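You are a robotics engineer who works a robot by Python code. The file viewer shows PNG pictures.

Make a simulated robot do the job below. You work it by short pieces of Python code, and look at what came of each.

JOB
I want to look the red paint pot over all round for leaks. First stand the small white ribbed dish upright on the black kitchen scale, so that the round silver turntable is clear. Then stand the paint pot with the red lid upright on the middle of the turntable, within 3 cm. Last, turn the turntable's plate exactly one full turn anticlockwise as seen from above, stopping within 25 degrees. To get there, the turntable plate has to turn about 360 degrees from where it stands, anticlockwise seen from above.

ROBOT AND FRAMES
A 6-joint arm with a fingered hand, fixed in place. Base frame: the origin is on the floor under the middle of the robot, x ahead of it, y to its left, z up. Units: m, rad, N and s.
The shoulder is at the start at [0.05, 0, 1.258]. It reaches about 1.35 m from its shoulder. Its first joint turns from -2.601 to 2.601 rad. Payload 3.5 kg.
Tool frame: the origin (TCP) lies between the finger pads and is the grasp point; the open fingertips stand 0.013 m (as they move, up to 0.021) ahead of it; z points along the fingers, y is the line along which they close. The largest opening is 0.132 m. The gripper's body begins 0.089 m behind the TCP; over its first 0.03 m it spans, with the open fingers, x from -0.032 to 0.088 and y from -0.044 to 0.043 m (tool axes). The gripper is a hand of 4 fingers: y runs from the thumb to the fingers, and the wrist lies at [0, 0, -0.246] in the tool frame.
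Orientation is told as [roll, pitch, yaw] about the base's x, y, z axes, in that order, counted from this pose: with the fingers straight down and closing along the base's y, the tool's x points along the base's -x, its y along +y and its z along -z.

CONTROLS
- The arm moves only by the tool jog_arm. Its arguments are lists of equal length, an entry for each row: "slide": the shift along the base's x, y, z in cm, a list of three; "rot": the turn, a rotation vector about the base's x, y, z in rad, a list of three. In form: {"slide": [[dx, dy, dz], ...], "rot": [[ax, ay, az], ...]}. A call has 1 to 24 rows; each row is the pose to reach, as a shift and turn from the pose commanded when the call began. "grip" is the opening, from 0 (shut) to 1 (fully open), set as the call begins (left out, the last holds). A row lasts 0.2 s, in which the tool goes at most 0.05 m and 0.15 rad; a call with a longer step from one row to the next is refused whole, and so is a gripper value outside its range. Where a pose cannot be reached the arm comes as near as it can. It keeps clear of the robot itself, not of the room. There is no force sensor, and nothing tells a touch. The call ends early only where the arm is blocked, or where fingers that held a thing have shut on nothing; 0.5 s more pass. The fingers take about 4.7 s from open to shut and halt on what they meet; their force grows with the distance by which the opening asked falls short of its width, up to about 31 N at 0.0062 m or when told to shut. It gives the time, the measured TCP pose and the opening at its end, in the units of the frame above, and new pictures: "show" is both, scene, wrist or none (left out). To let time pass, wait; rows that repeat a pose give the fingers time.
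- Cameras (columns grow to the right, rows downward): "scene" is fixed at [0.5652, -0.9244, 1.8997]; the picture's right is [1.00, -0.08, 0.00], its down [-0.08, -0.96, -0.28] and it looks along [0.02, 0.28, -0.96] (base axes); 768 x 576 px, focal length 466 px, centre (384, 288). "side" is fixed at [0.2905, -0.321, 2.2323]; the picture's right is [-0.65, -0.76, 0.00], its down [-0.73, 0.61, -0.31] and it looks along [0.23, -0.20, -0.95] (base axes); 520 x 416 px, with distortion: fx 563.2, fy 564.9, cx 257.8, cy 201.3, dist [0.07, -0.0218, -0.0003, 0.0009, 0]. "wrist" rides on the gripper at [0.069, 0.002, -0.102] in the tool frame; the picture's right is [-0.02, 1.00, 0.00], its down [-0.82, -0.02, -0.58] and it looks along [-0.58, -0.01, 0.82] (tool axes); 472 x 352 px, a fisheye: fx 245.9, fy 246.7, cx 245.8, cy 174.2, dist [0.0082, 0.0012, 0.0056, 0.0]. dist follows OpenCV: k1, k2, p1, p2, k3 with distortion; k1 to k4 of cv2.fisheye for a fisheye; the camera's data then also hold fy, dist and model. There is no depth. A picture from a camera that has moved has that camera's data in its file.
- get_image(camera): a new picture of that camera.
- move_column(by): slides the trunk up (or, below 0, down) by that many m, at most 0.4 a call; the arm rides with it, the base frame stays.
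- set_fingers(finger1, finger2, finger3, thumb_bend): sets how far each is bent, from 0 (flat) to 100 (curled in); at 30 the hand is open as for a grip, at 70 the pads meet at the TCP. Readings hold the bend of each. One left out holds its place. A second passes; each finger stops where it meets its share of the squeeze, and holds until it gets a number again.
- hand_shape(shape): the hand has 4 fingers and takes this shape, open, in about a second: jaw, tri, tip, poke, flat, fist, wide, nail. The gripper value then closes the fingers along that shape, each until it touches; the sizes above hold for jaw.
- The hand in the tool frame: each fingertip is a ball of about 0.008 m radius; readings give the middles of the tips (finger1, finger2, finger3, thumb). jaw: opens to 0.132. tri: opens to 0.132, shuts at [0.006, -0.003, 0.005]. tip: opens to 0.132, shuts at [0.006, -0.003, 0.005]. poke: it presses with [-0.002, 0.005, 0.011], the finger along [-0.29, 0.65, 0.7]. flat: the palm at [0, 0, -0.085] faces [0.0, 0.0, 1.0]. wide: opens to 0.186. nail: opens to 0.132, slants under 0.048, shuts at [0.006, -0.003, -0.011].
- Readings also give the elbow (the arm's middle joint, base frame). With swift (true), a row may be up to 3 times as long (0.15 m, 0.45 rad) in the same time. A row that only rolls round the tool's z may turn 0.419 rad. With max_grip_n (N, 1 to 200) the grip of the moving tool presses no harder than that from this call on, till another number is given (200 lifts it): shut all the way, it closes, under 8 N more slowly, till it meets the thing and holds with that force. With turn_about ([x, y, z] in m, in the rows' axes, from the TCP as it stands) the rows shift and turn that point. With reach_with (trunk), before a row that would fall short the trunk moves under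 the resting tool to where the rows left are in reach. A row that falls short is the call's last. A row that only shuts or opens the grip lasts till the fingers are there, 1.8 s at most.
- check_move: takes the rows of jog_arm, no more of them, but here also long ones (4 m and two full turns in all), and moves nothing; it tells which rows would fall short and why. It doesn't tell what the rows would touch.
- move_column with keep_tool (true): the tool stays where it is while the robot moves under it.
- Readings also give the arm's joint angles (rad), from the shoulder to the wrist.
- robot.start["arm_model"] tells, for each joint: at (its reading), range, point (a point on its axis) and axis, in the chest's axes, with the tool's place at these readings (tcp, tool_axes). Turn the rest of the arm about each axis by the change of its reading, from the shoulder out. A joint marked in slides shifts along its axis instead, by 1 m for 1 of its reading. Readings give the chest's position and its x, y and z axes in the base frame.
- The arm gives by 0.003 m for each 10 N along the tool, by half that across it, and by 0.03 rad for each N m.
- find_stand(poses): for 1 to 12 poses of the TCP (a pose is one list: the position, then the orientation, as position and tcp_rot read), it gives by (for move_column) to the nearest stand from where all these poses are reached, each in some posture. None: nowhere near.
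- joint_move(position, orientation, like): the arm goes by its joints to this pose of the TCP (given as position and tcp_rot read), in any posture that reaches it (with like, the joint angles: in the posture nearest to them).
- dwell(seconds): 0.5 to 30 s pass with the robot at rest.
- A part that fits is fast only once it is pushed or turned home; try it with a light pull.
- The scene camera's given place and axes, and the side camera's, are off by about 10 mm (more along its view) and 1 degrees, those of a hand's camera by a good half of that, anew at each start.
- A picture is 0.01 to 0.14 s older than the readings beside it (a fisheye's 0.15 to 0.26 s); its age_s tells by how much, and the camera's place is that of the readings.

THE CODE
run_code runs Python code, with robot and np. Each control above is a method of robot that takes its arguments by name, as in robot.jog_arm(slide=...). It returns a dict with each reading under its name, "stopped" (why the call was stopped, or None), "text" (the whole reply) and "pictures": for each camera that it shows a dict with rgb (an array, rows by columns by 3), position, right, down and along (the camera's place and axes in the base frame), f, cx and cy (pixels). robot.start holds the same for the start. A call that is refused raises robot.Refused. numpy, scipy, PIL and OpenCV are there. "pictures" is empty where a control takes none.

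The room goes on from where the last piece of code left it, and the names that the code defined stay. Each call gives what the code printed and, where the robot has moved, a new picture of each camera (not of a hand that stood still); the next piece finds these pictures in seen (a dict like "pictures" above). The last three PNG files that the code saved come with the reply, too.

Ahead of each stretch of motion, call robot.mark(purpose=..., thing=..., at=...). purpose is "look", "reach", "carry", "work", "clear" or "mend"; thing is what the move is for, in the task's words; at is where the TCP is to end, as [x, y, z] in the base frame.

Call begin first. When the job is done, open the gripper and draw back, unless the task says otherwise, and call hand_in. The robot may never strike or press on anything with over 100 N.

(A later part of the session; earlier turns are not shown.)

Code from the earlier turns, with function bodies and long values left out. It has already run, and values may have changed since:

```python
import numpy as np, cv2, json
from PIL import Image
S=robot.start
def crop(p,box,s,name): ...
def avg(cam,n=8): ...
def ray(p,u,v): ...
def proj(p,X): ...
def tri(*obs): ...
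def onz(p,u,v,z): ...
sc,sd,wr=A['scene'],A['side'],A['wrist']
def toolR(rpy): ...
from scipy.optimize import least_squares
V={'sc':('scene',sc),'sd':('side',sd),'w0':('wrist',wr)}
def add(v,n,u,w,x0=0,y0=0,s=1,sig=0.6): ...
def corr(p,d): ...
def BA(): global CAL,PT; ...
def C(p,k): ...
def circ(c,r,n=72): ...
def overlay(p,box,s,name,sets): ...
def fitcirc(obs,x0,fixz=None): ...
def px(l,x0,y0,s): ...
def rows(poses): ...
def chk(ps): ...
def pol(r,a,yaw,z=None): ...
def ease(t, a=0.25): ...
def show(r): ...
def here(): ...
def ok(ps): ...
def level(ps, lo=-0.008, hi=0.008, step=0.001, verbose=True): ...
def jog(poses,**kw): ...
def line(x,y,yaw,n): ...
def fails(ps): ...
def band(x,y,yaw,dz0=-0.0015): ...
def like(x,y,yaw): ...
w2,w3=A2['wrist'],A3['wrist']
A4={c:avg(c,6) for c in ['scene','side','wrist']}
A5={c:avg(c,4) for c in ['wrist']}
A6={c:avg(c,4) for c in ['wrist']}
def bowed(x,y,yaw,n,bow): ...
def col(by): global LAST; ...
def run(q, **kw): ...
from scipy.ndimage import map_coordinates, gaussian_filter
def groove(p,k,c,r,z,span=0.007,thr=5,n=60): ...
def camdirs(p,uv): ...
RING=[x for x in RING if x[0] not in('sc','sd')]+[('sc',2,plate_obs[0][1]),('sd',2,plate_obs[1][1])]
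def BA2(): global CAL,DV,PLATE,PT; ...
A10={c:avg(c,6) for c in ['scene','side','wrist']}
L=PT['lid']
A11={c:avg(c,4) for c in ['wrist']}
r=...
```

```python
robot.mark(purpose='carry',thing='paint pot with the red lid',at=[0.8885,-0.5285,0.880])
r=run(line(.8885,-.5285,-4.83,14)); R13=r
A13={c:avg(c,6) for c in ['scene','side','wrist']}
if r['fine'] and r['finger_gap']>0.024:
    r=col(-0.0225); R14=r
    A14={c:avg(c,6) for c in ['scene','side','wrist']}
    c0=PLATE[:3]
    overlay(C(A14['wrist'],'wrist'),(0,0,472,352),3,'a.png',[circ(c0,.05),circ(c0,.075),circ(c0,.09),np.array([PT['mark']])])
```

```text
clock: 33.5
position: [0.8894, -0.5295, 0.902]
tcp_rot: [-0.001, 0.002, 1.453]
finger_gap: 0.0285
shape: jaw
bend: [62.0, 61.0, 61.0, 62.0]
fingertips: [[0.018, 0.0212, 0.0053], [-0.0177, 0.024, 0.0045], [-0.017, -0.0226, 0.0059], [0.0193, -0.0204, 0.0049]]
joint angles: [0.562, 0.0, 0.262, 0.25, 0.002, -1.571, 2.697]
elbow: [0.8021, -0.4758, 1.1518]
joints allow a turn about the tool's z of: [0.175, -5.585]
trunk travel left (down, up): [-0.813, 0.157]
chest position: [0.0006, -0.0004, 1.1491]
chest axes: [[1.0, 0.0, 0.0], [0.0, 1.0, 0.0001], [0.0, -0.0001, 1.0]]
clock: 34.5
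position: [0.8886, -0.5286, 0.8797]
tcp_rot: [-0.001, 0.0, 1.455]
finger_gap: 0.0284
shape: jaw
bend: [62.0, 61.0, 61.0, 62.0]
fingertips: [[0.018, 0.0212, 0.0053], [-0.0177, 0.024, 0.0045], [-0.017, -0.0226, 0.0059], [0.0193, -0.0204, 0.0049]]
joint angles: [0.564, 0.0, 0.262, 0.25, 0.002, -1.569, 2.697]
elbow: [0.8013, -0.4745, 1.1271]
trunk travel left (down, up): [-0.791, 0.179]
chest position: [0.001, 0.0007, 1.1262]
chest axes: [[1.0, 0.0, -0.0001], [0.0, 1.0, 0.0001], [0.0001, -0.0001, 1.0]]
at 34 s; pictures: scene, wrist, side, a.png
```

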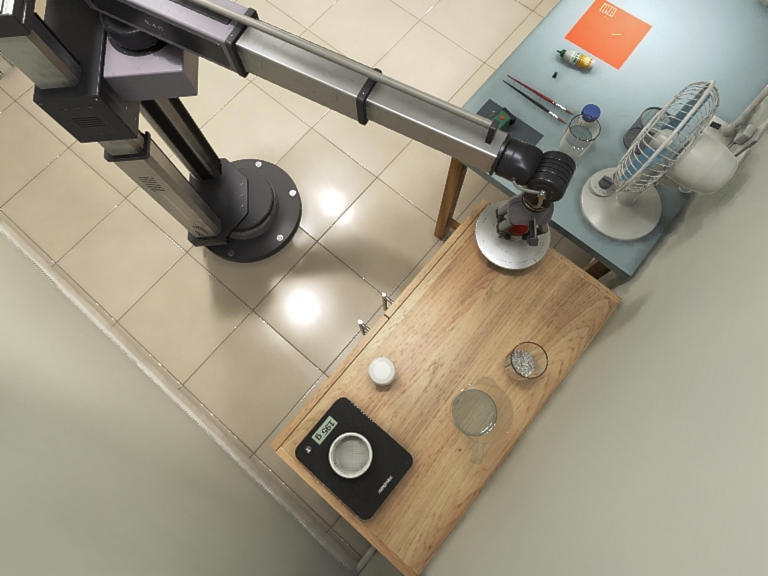

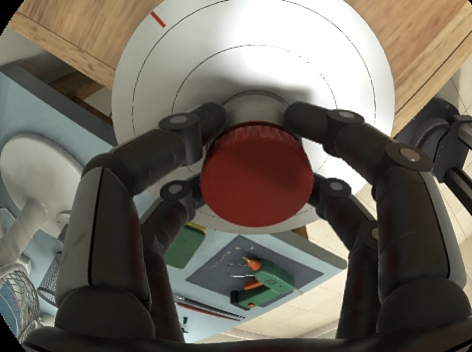

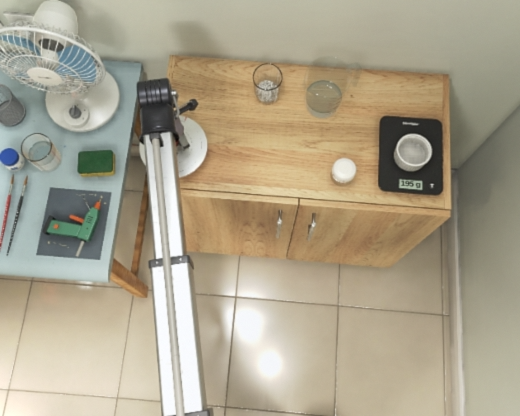

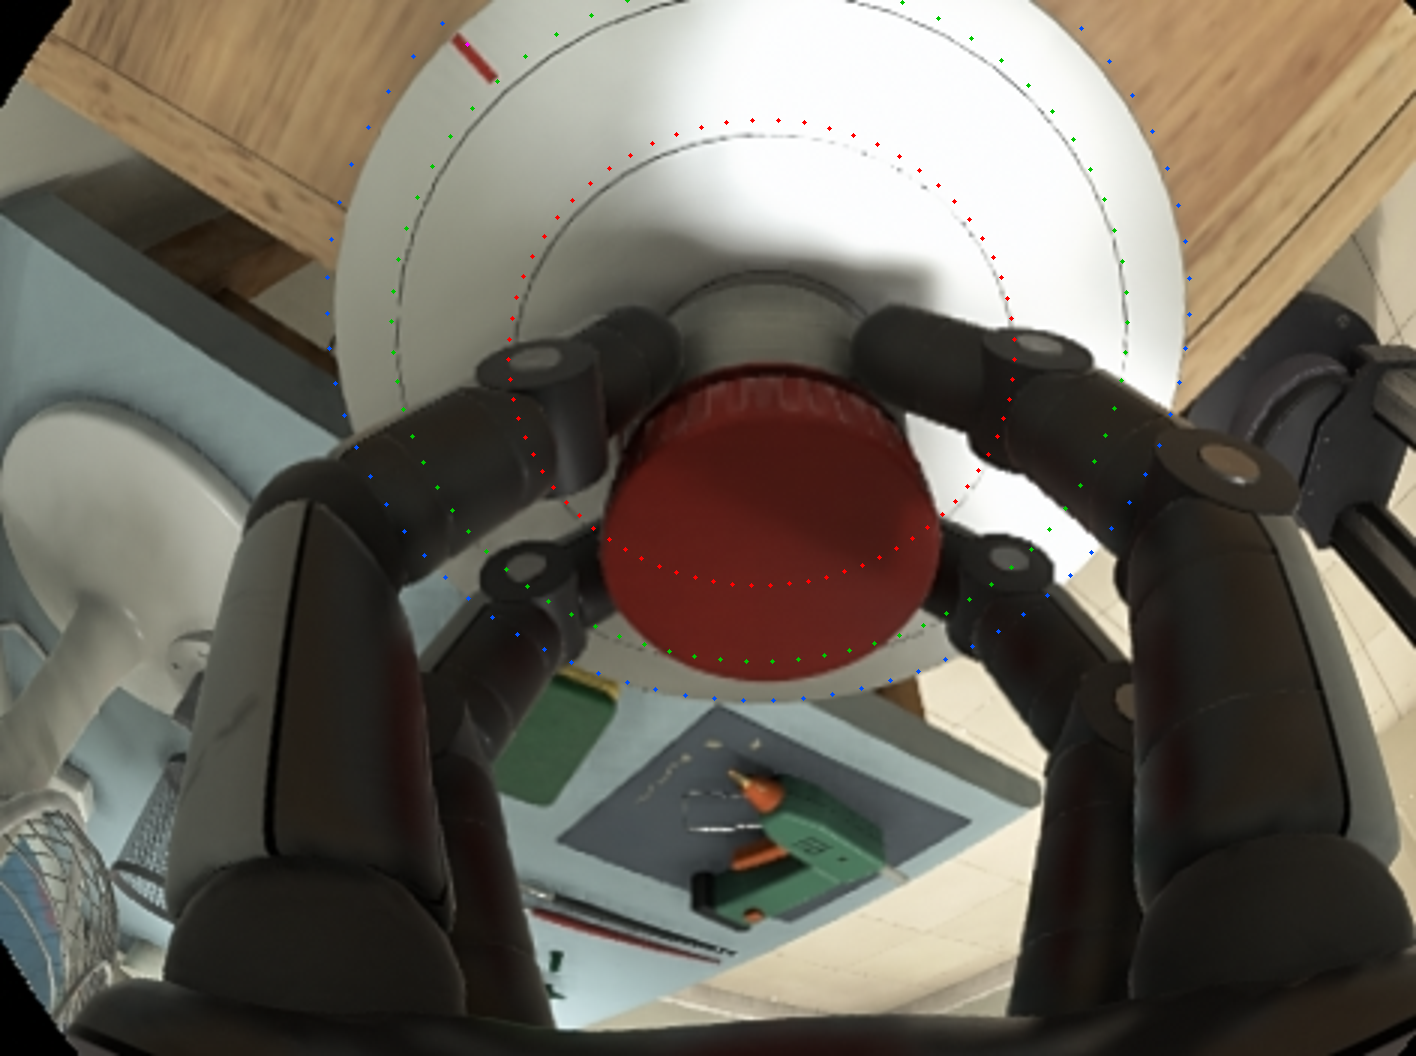

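```python
def ringfit(p,c=None):
    c=np.array(PLATE[:3] if c is None else c,float); cp=C(p,'wrist')
    for it in range(2):
        obs=[(rr,groove(p,'wrist',c[:2],rr,c[2],span=0.005,n=180)) for rr in (0.05,0.075)]
        Ds=[(rr,np.array([ray(cp,u,v)[1] for u,v in uv])) for rr,uv in obs if len(uv)]
        o=cp['position']
        def res(x):
            return np.concatenate([np.hypot(*((o+D*((x[2]-o[2])/D[:,2])[:,None])[:,:2]-x[:2]).T)-rr for rr,D in Ds])*1000
        s=least_squares(res,c,loss='soft_l1',f_scale=0.3,x_scale=0.001); c=s.x
    return c.round(4),len(s.fun),round(float(np.median(np.abs(s.fun))),2)
for nm,p in [('4',A4),('5',A5),('6',A6),('13',A13),('14',A14)]: print(nm,ringfit(p['wrist']),p['wrist']['position'])
V.update({'w10':('wrist',A10['wrist']),'w14':('wrist',A14['wrist']),'w13':('wrist',A13['wrist']),'w11':('wrist',A11['wrist'])})
add('w10','door',701,568,s=3); add('w10','lid',755,351,s=3,sig=1); add('w11','door',335,615,120,40,3)
for n,(u,w) in dict(m4=(722,707),m1=(973,821),m3=(556,840)).items(): add('w14',n,u,w,s=3)
add('w14','mark',475,59,s=3)
for v in ('w13','w14'):
    cc=ringfit(V[v][1])[0]
    for j,rr in enumerate((0.05,0.075)): RING.append((v,j,groove(V[v][1],'wrist',cc[:2],rr,cc[2],span=0.005)))
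BA2()
for nm,p in [('4',A4),('13',A13),('14',A14)]: print(nm,ringfit(p['wrist']))
```

```text
4 (array([ 0.8872, -0.5288,  0.8528]), 84, 0.01) [ 0.8408 -0.478   0.9869]
5 (array([ 0.8873, -0.5288,  0.8518]), 61, 0.1) [ 0.841  -0.4781  0.9866]
6 (array([ 0.8885, -0.5296,  0.8508]), 91, 0.02) [ 0.8425 -0.4791  1.0319]
13 (array([ 0.8875, -0.5275,  0.8511]), 121, 0.02) [ 0.8782 -0.5983  1.0036]
14 (array([ 0.8876, -0.5264,  0.8511]), 97, 0.01) [ 0.8782 -0.5971  0.9804]
cost 53.81509805534025 509 grid [ 0.586  -0.4522  0.7864  0.4036] plate [ 0.8872 -0.5282  0.8522  0.0499  0.0748  0.0902] [0.0004 0.0004 0.0007 0.0002 0.0002 0.0004]
scene [-0.0063  0.0011 -0.0072 -0.0124 -0.0143  0.0062]
side [-0.0041 -0.0007 -0.0032 -0.0053  0.0004  0.0009]
wrist [-0.0046  0.0081  0.0039  0.0025  0.0011 -0.0063]
w0 [ 0.0002  0.0003 -0.0001 -0.0015  0.0001  0.0013]
w1 [ 0.0001  0.0001  0.0001 -0.0002  0.0018  0.0005]
w2 [ 0.0014  0.0007  0.0009 -0.0028  0.0003 -0.0019]
w3 [-0.0002 -0.001  -0.0015  0.0044  0.0002 -0.0009]
w4 [ 0.0001 -0.0003  0.0013  0.0015  0.0002  0.0001]
w6 [-0.0001 -0.0003 -0.0009  0.0018 -0.0003 -0.0001]
w7 [-0.0001 -0.0002 -0.0001  0.0007 -0.0004 -0.0013]
w10 [ 0.0008 -0.0001 -0.      0.0003  0.0029 -0.0001]
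w14 [ 0.     -0.0008 -0.0011 -0.0011 -0.0003  0.0002]
w13 [-0.      0.0002 -0.0003 -0.      0.0006  0.0004]
w11 [-0.0006 -0.0004  0.0001  0.0013 -0.0017  0.0006]
blue [ 1.1704 -0.1771  0.8001] [0.0022 0.0015 0.0026]
button [ 0.3695 -0.983   0.8266] [0.0015 0.0012 0.0031]
cornerBL [ 1.1377 -0.7011  0.8028] [0.0019 0.0016 0.0014]
cornerR [ 0.2927 -0.9817  0.8027] [0.0015 0.0012 0.0014]
disp [ 0.4075 -0.9447  0.8203] [0.0013 0.001  0.0036]
door [ 0.5733 -0.6996  0.8023] [0.0009 0.0007 0.001 ]
glassrim [ 0.8642 -0.8364  0.8937] [0.0019 0.0013 0.0046]
knot [ 0.7041 -1.0132  0.8025] [0.0014 0.0012 0.0014]
lid [ 0.6729 -0.7289  0.8528] [0.0008 0.0008 0.0012]
logo [ 0.5334 -1.0693  0.8189] [0.0015 0.0019 0.0054]
m1 [ 0.7962 -0.1944  0.7543] [0.0009 0.0009 0.0013]
m2 [ 0.9155 -0.075   0.7547] [0.0012 0.0012 0.0014]
m3 [ 1.0501 -0.2081  0.7541] [0.0012 0.0011 0.0014]
m4 [ 0.929  -0.3278  0.7549] [0.0008 0.0008 0.0013]
mark [ 0.9282 -0.6009  0.8517] [0.0009 0.0006 0.0022]
o1 [1.167  0.1148 0.7545] [0.0024 0.0022 0.0016]
o2 [ 1.3035 -0.0123  0.7545] [0.0025 0.0021 0.0015]
o3 [1.4365 0.1308 0.7544] [0.0029 0.0025 0.0016]
ob [ 0.9319 -0.1624  0.7877] [0.0013 0.0011 0.0019]
white [ 0.5464 -0.8277  0.8606] [0.0013 0.0013 0.0045]
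[('w0', 't0', array([-1.6,  1.5])), ('w2', 'lid', array([-0.2,  2. ]))]
4 (array([ 0.8869, -0.5282,  0.8532]), 83, 0.01)
13 (array([ 0.8873, -0.5281,  0.8515]), 121, 0.01)
14 (array([ 0.8873, -0.5269,  0.8515]), 97, 0.03)
at 34 s; pictures: none, as the robot has not moved
```

```python
robot.mark(purpose='clear',thing='paint pot with the red lid',at=[0.8886,-0.5286,0.880])
r=robot.set_fingers(finger1=14,finger2=38,finger3=14,thumb_bend=14); print(r['bend'],r['fingertips'])
r=robot.dwell(seconds=3.5); print(r['text']); R15=r
A15={c:avg(c,4) for c in ['wrist']}
crop(A15['wrist'],(0,0,472,352),3,'a.png')
```

```text
[46.0, 44.0, 44.0, 40.0] [[0.0178, 0.047, 0.0063], [-0.0184, 0.0507, 0.0079], [-0.0178, -0.0497, 0.007], [0.0188, -0.0617, 0.0059]]
clock: 39.3
position: [0.8885, -0.5285, 0.8799]
tcp_rot: [-0.001, 0.002, 1.455]
finger_gap: 0.1659
shape: fingers
bend: [14.0, 38.0, 15.0, 14.0]
fingertips: [[0.0182, 0.0891, -0.0028], [-0.0183, 0.061, 0.0048], [-0.0177, -0.0898, -0.0022], [0.0176, -0.09, -0.0036]]
joint angles: [0.564, 0.0, 0.262, 0.25, 0.002, -1.569, 2.697]
elbow: [0.8063, -0.4737, 1.1261]
trunk travel left (down, up): [-0.791, 0.179]
chest position: [0.0008, 0.0008, 1.1262]
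chest axes: [[1.0, 0.0, 0.0], [0.0, 1.0, 0.0], [0.0, 0.0, 1.0]]
at 39 s; pictures: scene, wrist, side, a.png
```

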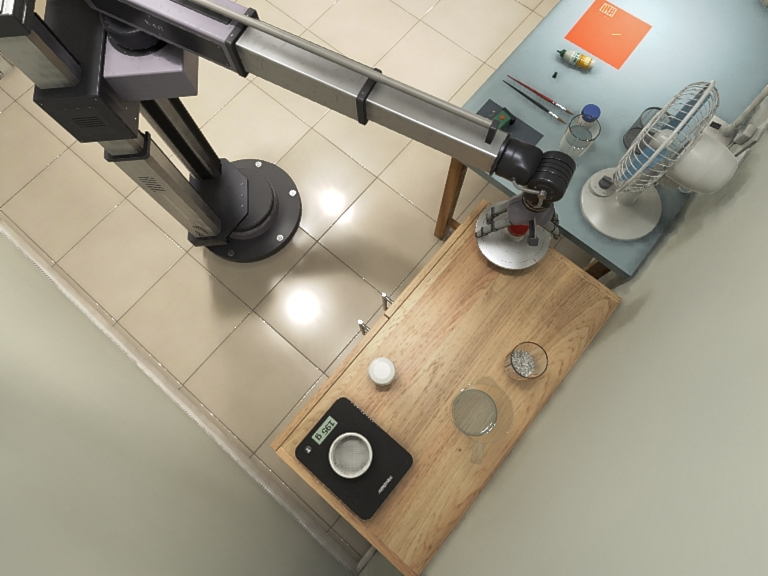

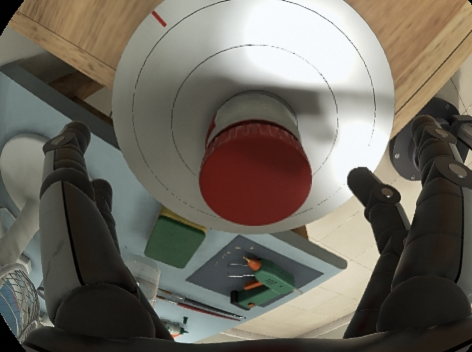

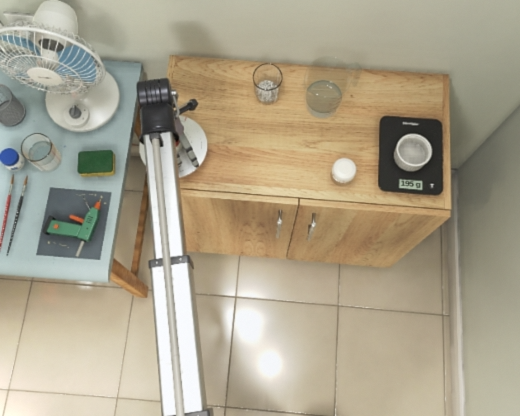

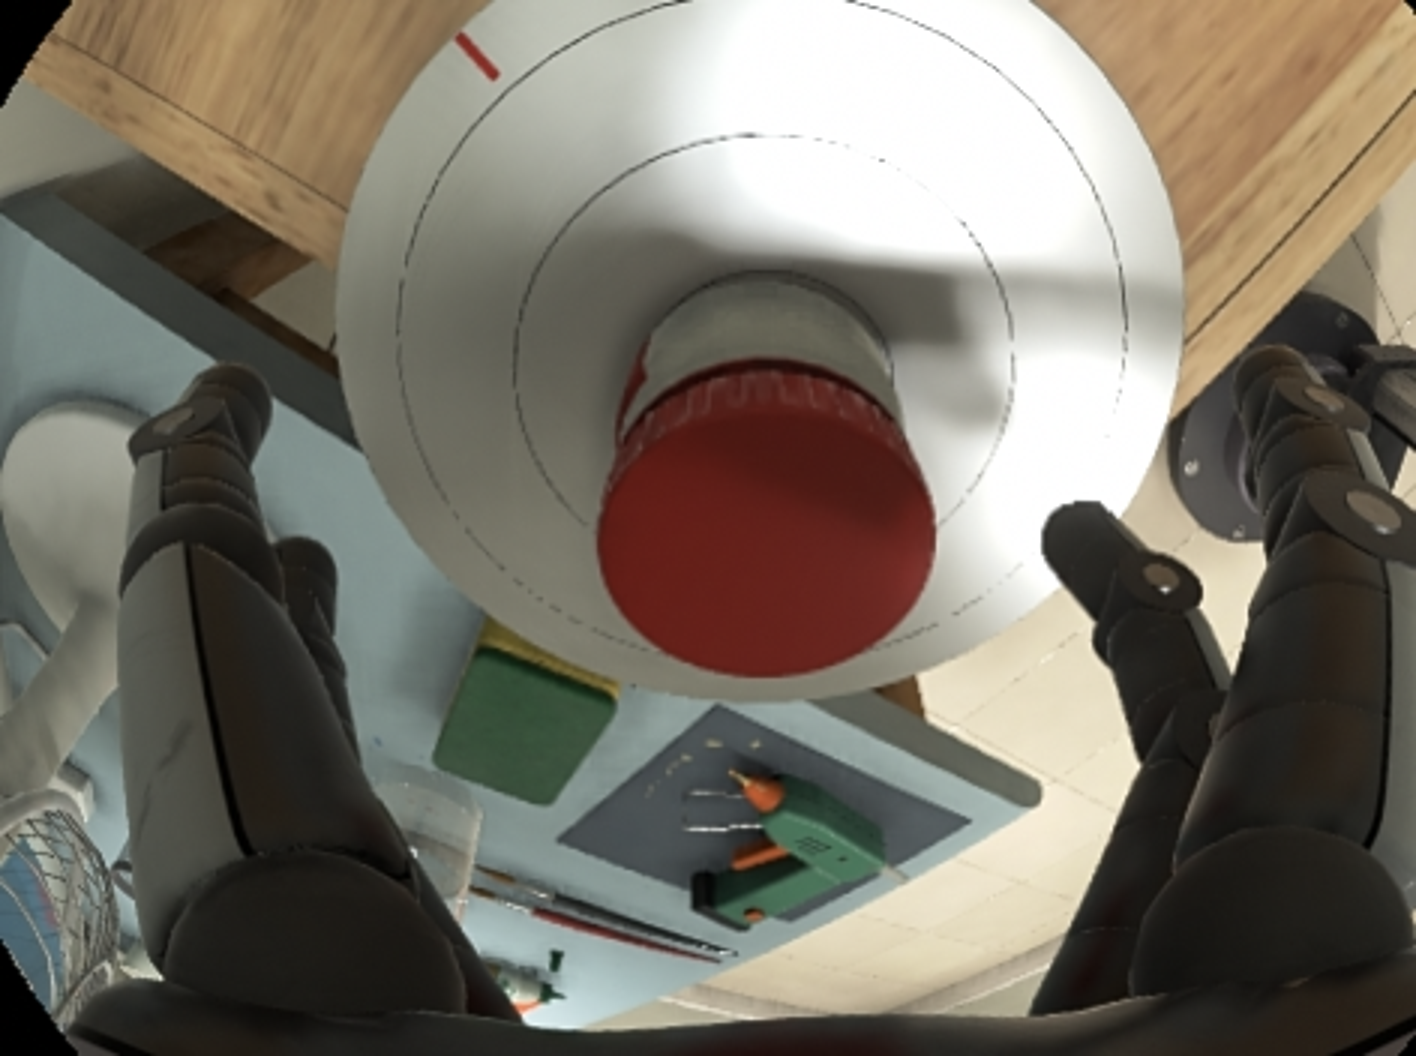

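```python
def markang(p,k,c=None):
    c=PLATE[:3] if c is None else c
    cp=C(p,k); im=np.asarray(p.get('f32',p['rgb']),float); red=im[...,0]-(im[...,1]+im[...,2])/2
    th=np.radians(np.arange(0,360,0.25)); sc_=np.zeros(len(th)); rs=np.linspace(.079,.085,5)
    for rr in rs:
        uv=proj(cp,np.c_[c[0]+rr*np.cos(th),c[1]+rr*np.sin(th),np.full(len(th),c[2])])
        sc_+=map_coordinates(red,[uv[:,1]-.5,uv[:,0]-.5],order=1,cval=0)/len(rs)
    s2=sc_-np.maximum(np.roll(sc_,16),np.roll(sc_,-16)); i=np.argmax(s2)
    return round(float(np.degrees(th[i])),1),round(float(s2[i]),1)
print('start',markang(sc,'scene'),markang(sd,'side'),markang(w3,'wrist'),'now',markang(A15['wrist'],'wrist'))
f15=ringfit(A15['wrist']); print(f15,A15['wrist']['position'][2]-f15[0][2])
robot.mark(purpose='reach',thing="turntable's plate",at=[0.8885,-0.5285,0.8625])
r=col(-0.0175); R16=r
A16={c:avg(c,4) for c in ['wrist']}
f16=ringfit(A16['wrist']); print(f16,A16['wrist']['position'][2]-f16[0][2],markang(A16['wrist'],'wrist'))
crop(A16['wrist'],(0,0,472,352),3,'a.png')
```

```text
start (300.0, 9.5) (299.8, 10.1) (300.0, 20.4) now (299.5, 80.4)
(array([ 0.8872, -0.5269,  0.8513]), 152, 0.04) 0.12940000000000007
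clock: 40.2
position: [0.8883, -0.528, 0.8615]
tcp_rot: [0.003, -0.001, 1.453]
finger_gap: 0.1665
shape: fingers
bend: [14.0, 38.0, 15.0, 13.0]
fingertips: [[0.0169, 0.0908, -0.0024], [-0.0183, 0.061, 0.0048], [-0.0177, -0.0898, -0.0022], [0.0176, -0.09, -0.0036]]
joint angles: [0.562, 0.0, 0.262, 0.25, 0.0, -1.574, 2.697]
elbow: [0.8023, -0.4736, 1.1065]
trunk travel left (down, up): [-0.773, 0.197]
chest position: [0.001, -0.0011, 1.1087]
chest axes: [[1.0, 0.0, 0.0], [0.0, 1.0, 0.0], [0.0, 0.0, 1.0]]
(array([ 0.888 , -0.5274,  0.8517]), 123, 0.02) 0.1119 (299.5, 79.4)
at 40 s; pictures: scene, wrist, side, a.png
```

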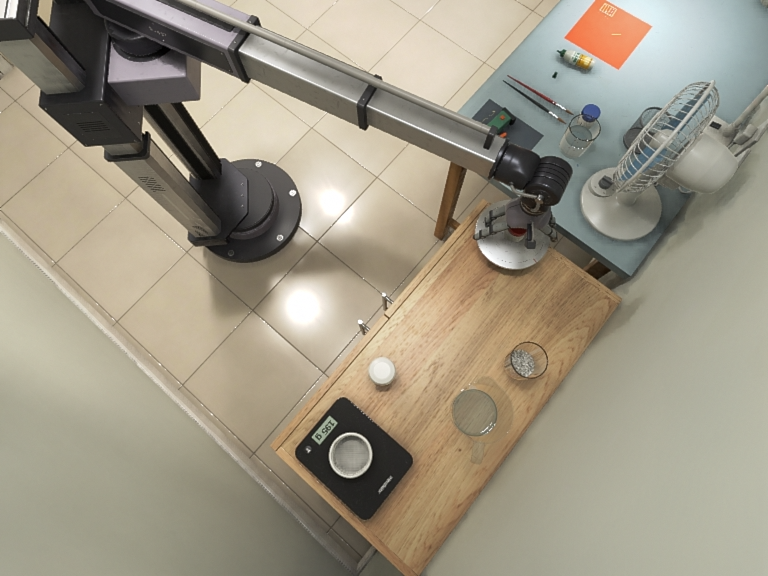

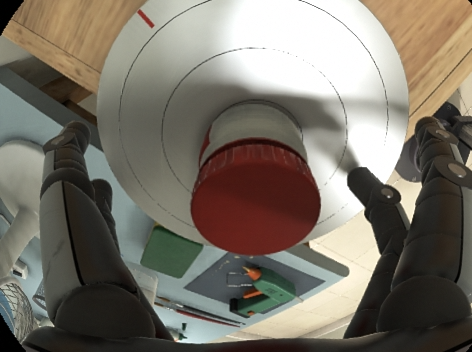

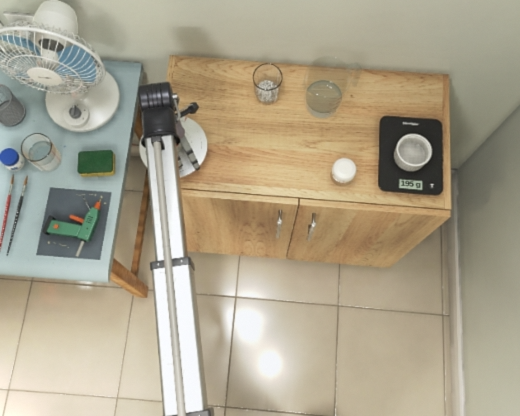

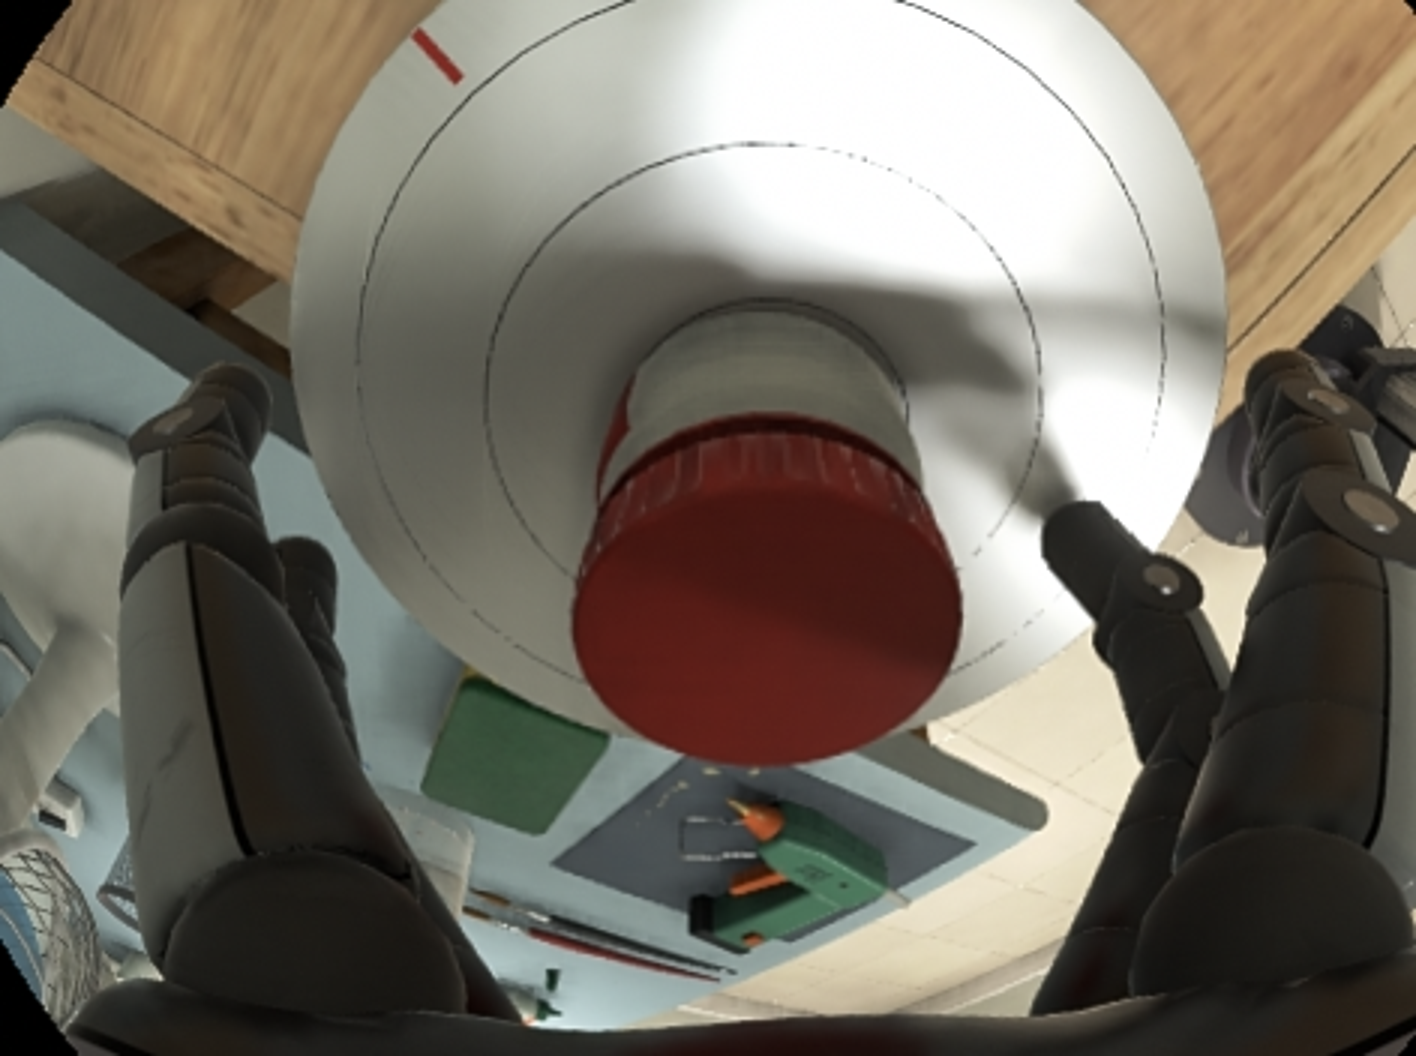

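```python
def shift(pa,pb,box,lo=0,hi=255):
    a=np.clip(pa['f32'].mean(2),lo,hi)[box[1]:box[3],box[0]:box[2]].astype(np.float32); b=np.clip(pb['f32'].mean(2),lo,hi)[box[1]:box[3],box[0]:box[2]].astype(np.float32)
    W=np.eye(2,3,dtype=np.float32); cc,W=cv2.findTransformECC(a,b,W,cv2.MOTION_TRANSLATION); return W[:,2].round(2),round(cc,3)
print('finger2 joint',shift(A15['wrist'],A16['wrist'],(378,183,398,203)),'thumb',shift(A15['wrist'],A16['wrist'],(42,130,80,160)))
def zoom(p,box,s,g=1):
    im=(255*(np.asarray(p['f32'])/255)**g).astype(np.uint8)[box[1]:box[3],box[0]:box[2]]; return cv2.resize(im,None,fx=s,fy=s,interpolation=cv2.INTER_CUBIC)
Image.fromarray(np.hstack([zoom(A15['wrist'],(320,130,410,220),8,.6),zoom(A16['wrist'],(320,130,410,220),8,.6)])).save('a.png')
def ringfit5(p):
    # plate centre and tilt in the tool frame
    c=ringfit(p)[0]; cp=C(p,'wrist')
    obs=[(rr,groove(p,'wrist',c[:2],rr,c[2],span=0.003,n=360,thr=4)) for rr in (0.05,0.075)]
    Rt=toolR(S['tcp_rot']); c0=C(wr,'wrist'); Rc=Rt.T@np.array([c0['right'],c0['down'],c0['along']]).T; o=Rt.T@(c0['position']-np.array(S['position']))
    Ds=[(rr,camdirs(p,uv)@Rc.T) for rr,uv in obs]
    def res(x):
        n=np.array([x[3],x[4],1]); return np.concatenate([np.linalg.norm(o+D*(((x[:3]-o)@n)/(D@n))[:,None]-x[:3],axis=1)-rr for rr,D in Ds])*1000
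    s=least_squares(res,[0,0,0.02,0,0],loss='soft_l1',f_scale=0.2,x_scale=0.001)
    return s.x.round(4),len(s.fun)
for p in (A13,A14,A15,A16): print(ringfit5(p['wrist']))
```

```text
finger2 joint (array([0.1, 0.2], dtype=float32), 0.985) thumb (array([-0.82,  0.47], dtype=float32), 0.951)
(array([0.0003, 0.0015, 0.0508, 0.0028, 0.0004]), 268)
(array([ 0.    ,  0.0012,  0.0274,  0.0018, -0.0004]), 270)
(array([-0.    ,  0.0012,  0.0277,  0.0029,  0.0001]), 361)
(array([ 0.0002,  0.0007,  0.0104,  0.0029, -0.0019]), 319)
at 40 s; pictures: a.png
```

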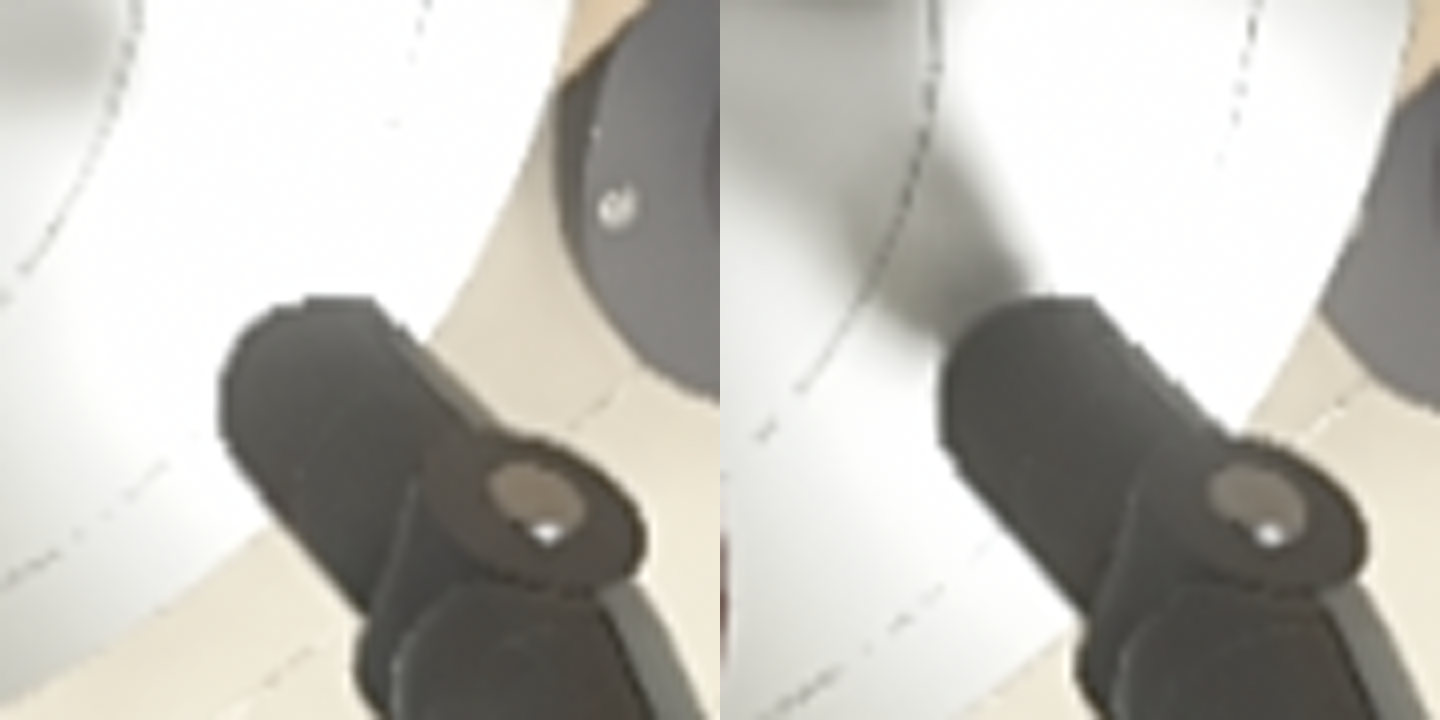

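```python
robot.mark(purpose='work',thing="turntable's plate",at=[0.8885,-0.528,0.861])
r=col(-0.0012)
A17={c:avg(c,4) for c in ['wrist']}; print(ringfit5(A17['wrist']))
a=here(); TCP0=a.copy()
q=line(a[0],a[1],a[3]+2.7,17); s=chk(q); print(s)
if s.startswith('every'):
    r=jog(q); R18=r
    A18={c:avg(c,4) for c in ['scene','side','wrist']}
    print(ringfit5(A18['wrist']),ringfit(A18['wrist']),[markang(A18[k],k) for k in A18])
    crop(A18['wrist'],(0,0,472,352),2,'a.png')
```

```text
clock: 40.7
position: [0.888, -0.5277, 0.8613]
tcp_rot: [0.004, -0.003, 1.453]
finger_gap: 0.1665
shape: fingers
bend: [14.0, 38.0, 15.0, 13.0]
fingertips: [[0.0169, 0.0908, -0.0024], [-0.0183, 0.061, 0.0048], [-0.0177, -0.0898, -0.0022], [0.0176, -0.09, -0.0036]]
joint angles: [0.562, 0.0, 0.262, 0.25, 0.0, -1.578, 2.697]
elbow: [0.808, -0.4735, 1.1059]
trunk travel left (down, up): [-0.772, 0.198]
chest position: [-0.0006, 0.0002, 1.1077]
chest axes: [[1.0, 0.0, 0.0005], [0.0, 1.0, -0.0003], [-0.0005, 0.0003, 1.0]]
(array([ 0.    ,  0.0011,  0.0102,  0.0031, -0.0026]), 316)
every row is in reach
clock: 44.6
position: [0.8875, -0.5282, 0.8609]
tcp_rot: [0.005, -0.002, -2.126]
finger_gap: 0.1665
shape: fingers
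bend: [14.0, 38.0, 15.0, 13.0]
fingertips: [[0.0169, 0.0908, -0.0024], [-0.0183, 0.061, 0.0048], [-0.0177, -0.0898, -0.0022], [0.0176, -0.09, -0.0036]]
joint angles: [0.562, 0.0, 0.26, 0.25, -0.002, -1.566, -0.007]
elbow: [0.8017, -0.4754, 1.1077]
joints allow a turn about the tool's z of: [2.967, -2.967]
trunk travel left (down, up): [-0.772, 0.198]
chest position: [-0.0007, 0.0004, 1.1073]
chest axes: [[1.0, 0.0, 0.0006], [0.0, 1.0, -0.0005], [-0.0006, 0.0005, 1.0]]
(array([ 0.0009,  0.0001,  0.01  ,  0.0036, -0.0052]), 336) (array([ 0.8859, -0.5301,  0.8518]), 136, 0.01) [(154.8, 3.7), (150.5, 14.9), (94.2, 72.9)]
at 45 s; pictures: scene, wrist, side, a.png
```

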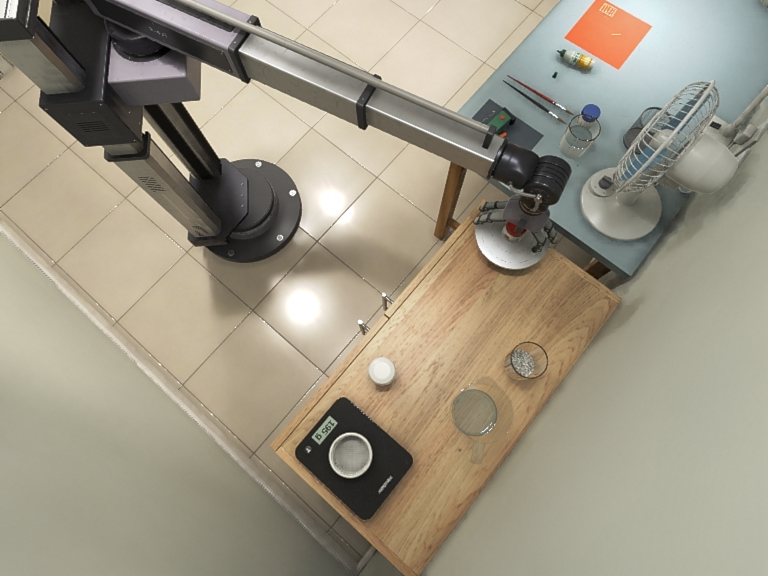

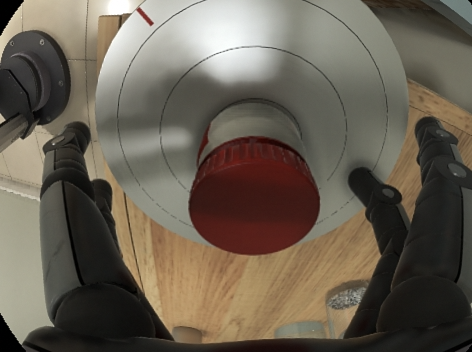

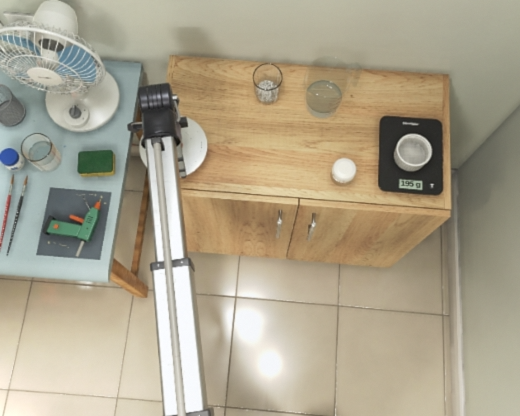

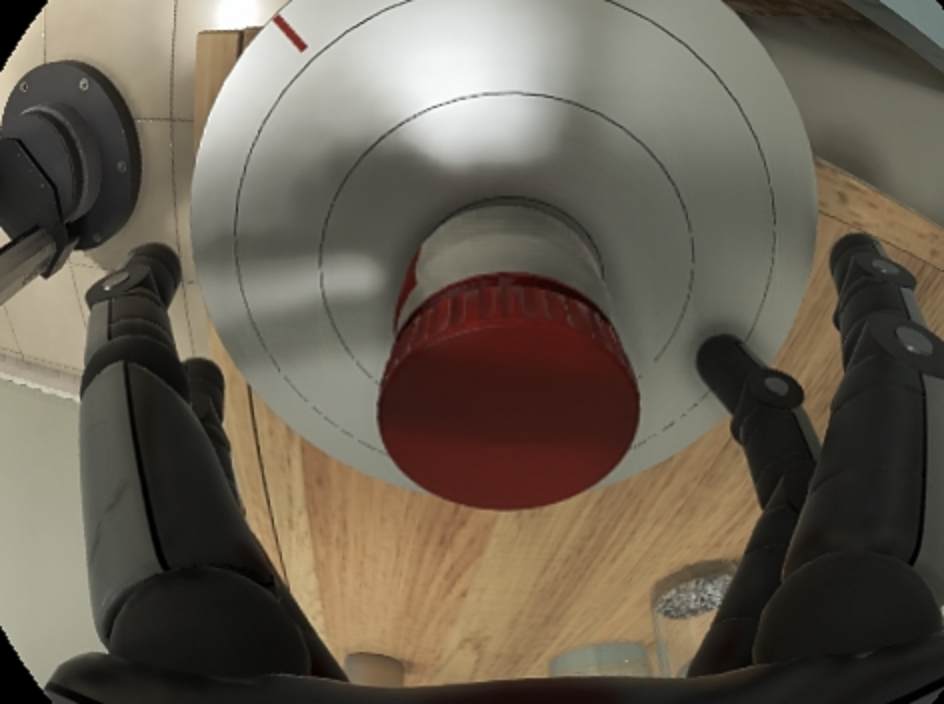

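```python
def Rz(t): return np.array([[np.cos(t),-np.sin(t)],[np.sin(t),np.cos(t)]])
a=here()
t2b=lambda v: Rz(a[3])@np.array([-v[0],v[1]])
Cc=a[:2]+t2b([0.0009,0.0001]); F0=a[:2]+t2b([-0.0183,0.061])
TH=np.radians(300-94.2); PS=2.75; n=24
s=ease(np.arange(1,n+1)/n,0.2); dl=(TH-PS)*s**1.5; ps_=TH*s-dl
q=np.array([[*(Cc+Rz(TH*u)@(F0-Cc)-Rz(p)@(F0-a[:2])),a[2],a[3]+p] for u,p in zip(s,ps_)])
print(q.round(4),np.diff(np.r_[a[3],q[:,3]]).max())
sres=chk(q); print(sres); level(q,-0.004,0.004)
if sres.startswith('every') and np.diff(np.r_[a[3],q[:,3]]).max()<0.15:
    robot.mark(purpose='work',thing="turntable's plate",at=[float(v) for v in q[-1,:3]])
    r=run(q); R19=r
    A19={c:avg(c,4) for c in ['scene','side','wrist']}
    print(ringfit(A19['wrist']),[markang(A19[k],k) for k in A19])
    crop(A19['scene'],(460,185,570,285),9,'a.png'); crop(A19['side'],(125,105,225,195),9,'b.png')
```

```text
[[ 0.888  -0.5277  0.8613 -2.1019]
 [ 0.8883 -0.5275  0.8613 -2.0234]
 [ 0.8887 -0.5271  0.8613 -1.9057]
 [ 0.8892 -0.5261  0.8613 -1.7634]
 [ 0.8895 -0.5246  0.8613 -1.6122]
 [ 0.8894 -0.5229  0.8613 -1.4634]
 [ 0.8887 -0.5209  0.8613 -1.318 ]
 [ 0.8874 -0.5189  0.8613 -1.1755]
 [ 0.8854 -0.5171  0.8613 -1.0357]
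 [ 0.8828 -0.5156  0.8613 -0.8984]
 [ 0.8796 -0.5145  0.8613 -0.7636]
 [ 0.8759 -0.5142  0.8613 -0.6309]
 [ 0.8718 -0.5146  0.8613 -0.5004]
 [ 0.8675 -0.5159  0.8613 -0.3719]
 [ 0.8632 -0.5183  0.8613 -0.2453]
 [ 0.8591 -0.5216  0.8613 -0.1207]
 [ 0.8554 -0.526   0.8613  0.0022]
 [ 0.8523 -0.5313  0.8613  0.1234]
 [ 0.8501 -0.5374  0.8613  0.2428]
 [ 0.8489 -0.5443  0.8613  0.3596]
 [ 0.8488 -0.551   0.8613  0.465 ]
 [ 0.8495 -0.5566  0.8613  0.5484]
 [ 0.8503 -0.5603  0.8613  0.6018]
 [ 0.8507 -0.5616  0.8613  0.62  ]] 0.1511779595641154
every row is in reach
good [-0.003 -0.002 -0.001  0.     0.001]
at 45 s; pictures: scene, wrist, side
```

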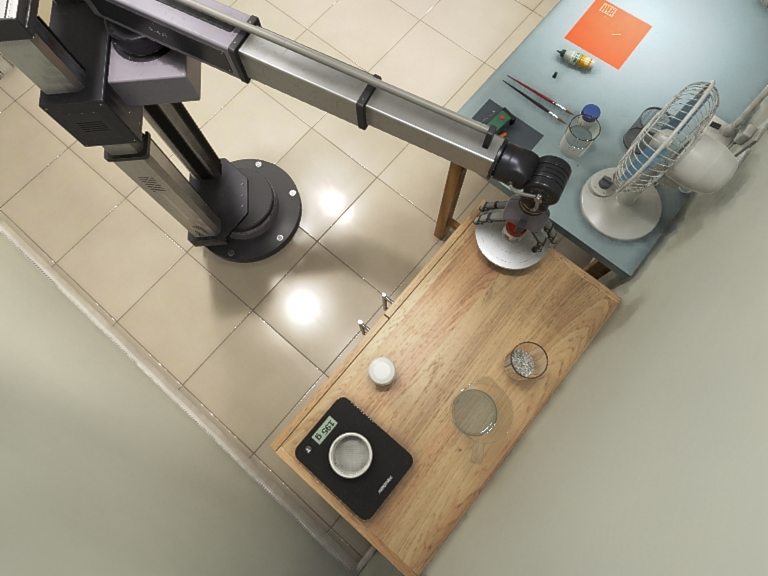

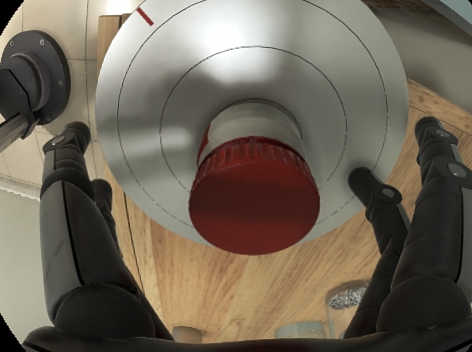

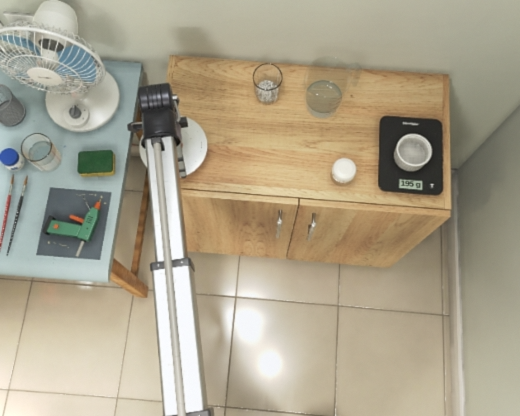

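```python
s=ease(np.arange(1,n+1)/n,0.18); dl=(TH-PS)*s**1.3; ps_=TH*s-dl
q=np.array([[*(Cc+Rz(TH*u)@(F0-Cc)-Rz(p)@(F0-a[:2])),a[2],a[3]+p] for u,p in zip(s,ps_)])
mx=np.diff(np.r_[a[3],q[:,3]]).max(); sres=chk(q); print(mx,sres)
if sres.startswith('every') and mx<0.149:
    robot.mark(purpose='work',thing="turntable's plate",at=[float(v) for v in q[-1,:3]])
    r=run(q); R19=r
    A19={c:avg(c,4) for c in ['scene','side','wrist']}
    print(ringfit(A19['wrist']),[markang(A19[k],k) for k in A19])
    crop(A19['scene'],(460,185,570,285),9,'a.png'); crop(A19['wrist'],(0,0,472,352),2,'b.png')
```

```text
0.14298319874043863 every row is in reach
clock: 49.7
position: [0.8521, -0.5631, 0.86]
tcp_rot: [0.006, 0.001, 0.622]
finger_gap: 0.1665
shape: fingers
bend: [14.0, 37.0, 15.0, 13.0]
fingertips: [[0.0169, 0.0908, -0.0024], [-0.0175, 0.0629, 0.0037], [-0.0177, -0.0898, -0.0022], [0.0176, -0.09, -0.0036]]
joint angles: [0.613, 0.0, 0.255, 0.244, 0.002, -1.574, -2.805]
elbow: [0.7707, -0.5049, 1.1055]
joints allow a turn about the tool's z of: [5.76, -0.175]
trunk travel left (down, up): [-0.772, 0.198]
chest position: [-0.0002, -0.0001, 1.1076]
chest axes: [[1.0, 0.0, 0.0001], [0.0, 1.0, 0.0], [-0.0001, 0.0, 1.0]]
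(array([ 0.8882, -0.5285,  0.8522]), 142, 0.1) [(162.0, 2.9), (188.8, 9.3), (292.8, 27.1)]
at 50 s; pictures: scene, wrist, side, a.png, b.png
```

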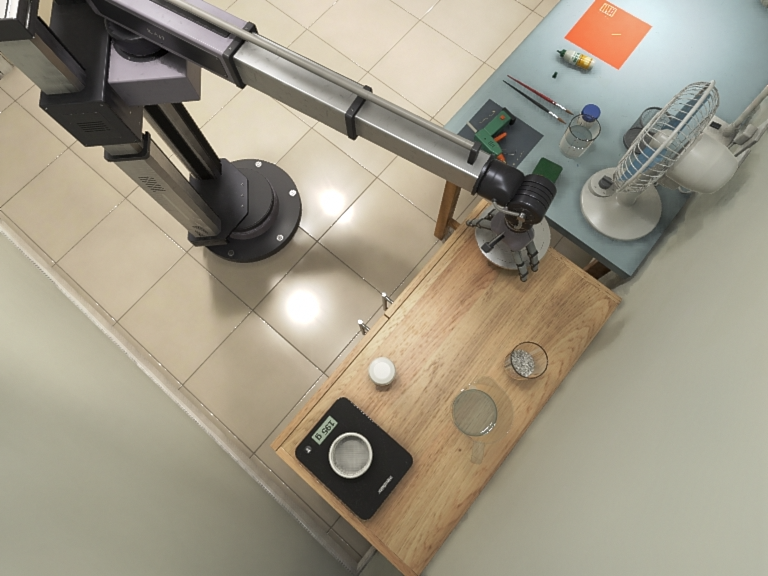

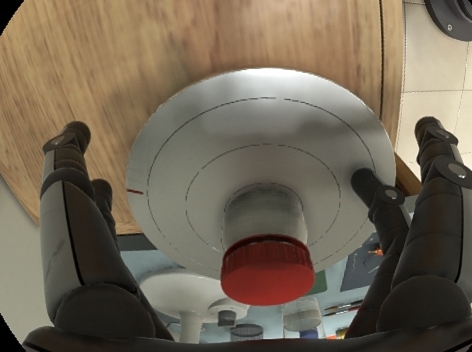

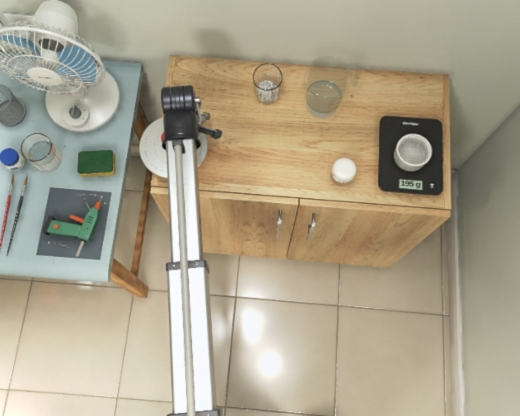

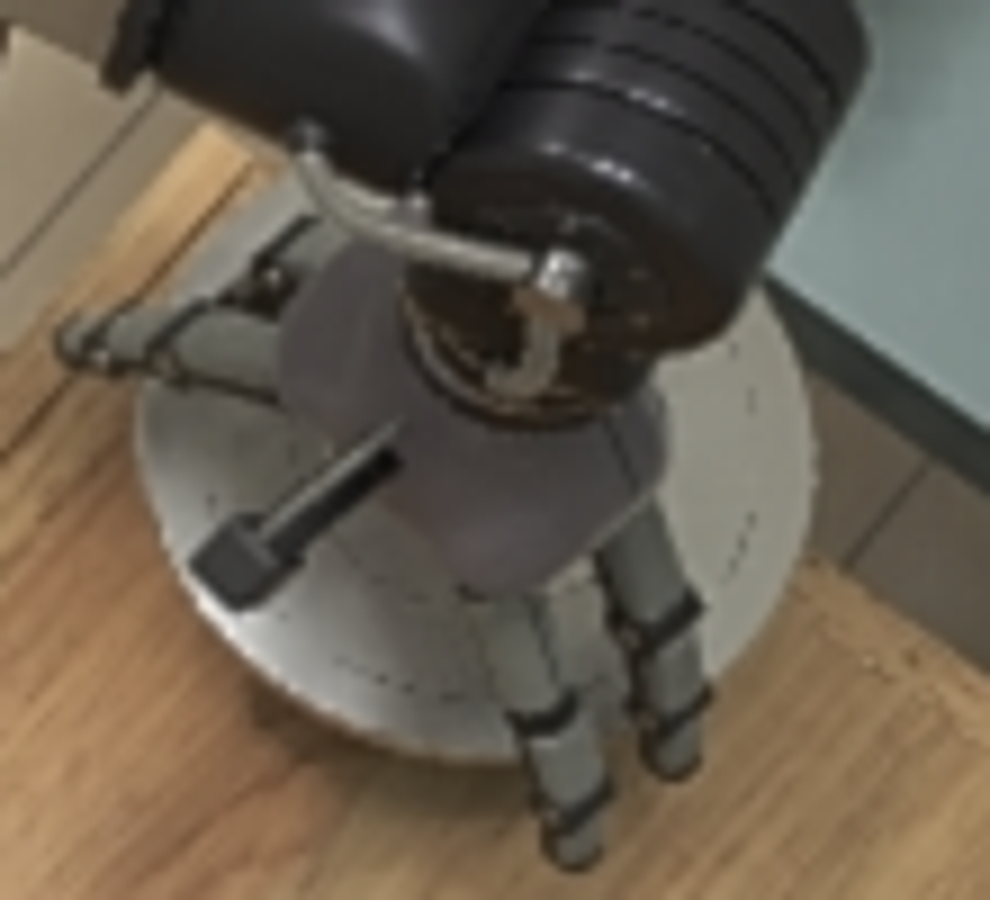

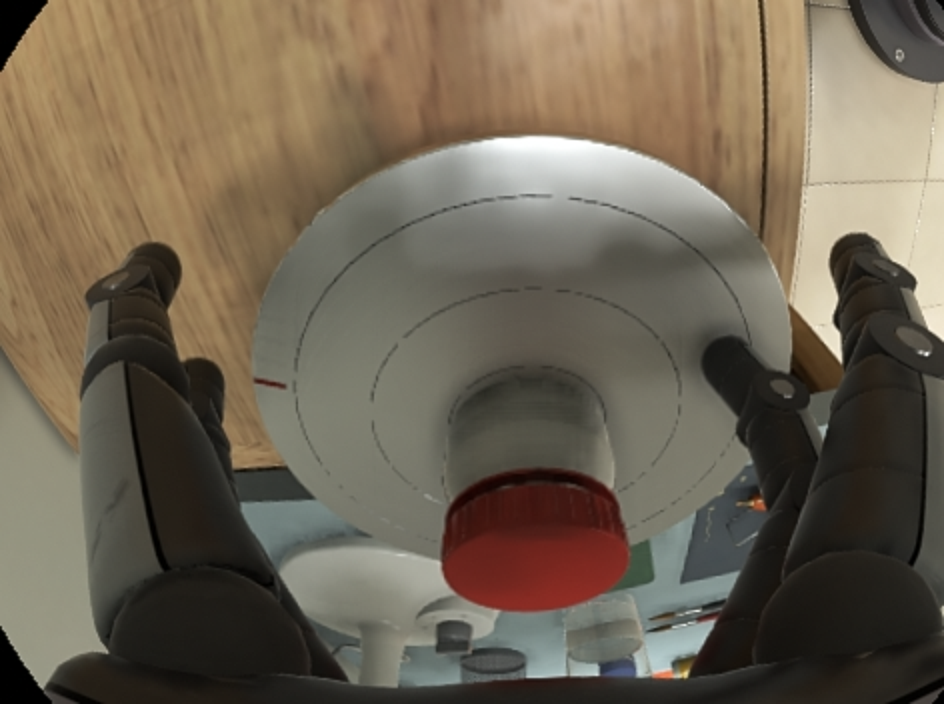

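```python
robot.mark(purpose='clear',thing="turntable's plate",at=[0.852,-0.563,1.02])
r=col(0.16)
AF={c:avg(c,6) for c in ['scene','side','wrist']}
f=ringfit(AF['wrist']); print(f,[markang(AF[k],k) for k in AF])
for k in AF:
    im=AF[k]['f32']; cp=C(AF[k],k); u,v=proj(cp,[PLATE[0],PLATE[1],0.902])[0]
    m=(im[...,0]>1.7*im[...,1])&(im[...,0]>1.7*im[...,2])&(im[...,0]>50); yy,xx=np.nonzero(m); kk=np.hypot(xx-u,yy-v)<(45 if k=='wrist' else 16)
    if kk.sum(): print(k,kk.sum(),(onz(cp,xx[kk].mean()+.5,yy[kk].mean()+.5,0.897)[:2]-PLATE[:2]).round(4))
crop(AF['scene'],(460,185,570,285),9,'a.png'); crop(AF['wrist'],(0,0,472,352),2,'b.png')
Image.fromarray(np.clip(np.abs(AF['scene']['f32']-sc['f32'])*3,0,255).astype(np.uint8)).save('c.png')
```

```text
clock: 51.9
position: [0.8511, -0.5629, 1.022]
tcp_rot: [0.002, 0.0, 0.619]
finger_gap: 0.1665
shape: fingers
bend: [14.0, 37.0, 15.0, 13.0]
fingertips: [[0.0169, 0.0908, -0.0024], [-0.0177, 0.0618, 0.0036], [-0.0177, -0.0898, -0.0022], [0.0176, -0.09, -0.0036]]
joint angles: [0.613, 0.0, 0.255, 0.244, 0.0, -1.573, -2.801]
elbow: [0.7686, -0.5039, 1.27]
trunk travel left (down, up): [-0.932, 0.038]
chest position: [0.0003, 0.0004, 1.268]
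chest axes: [[1.0, 0.0, 0.0001], [0.0, 1.0, -0.0001], [-0.0001, 0.0001, 1.0]]
(array([ 0.8878, -0.5279,  0.8554]), 142, 0.17) [(293.5, 8.6), (173.0, 13.0), (294.0, 29.3)]
scene 332 [0.0022 0.0003]
wrist 1696 [0.003  0.0016]
at 52 s; pictures: scene, wrist, side, a.png, b.png, c.png
```

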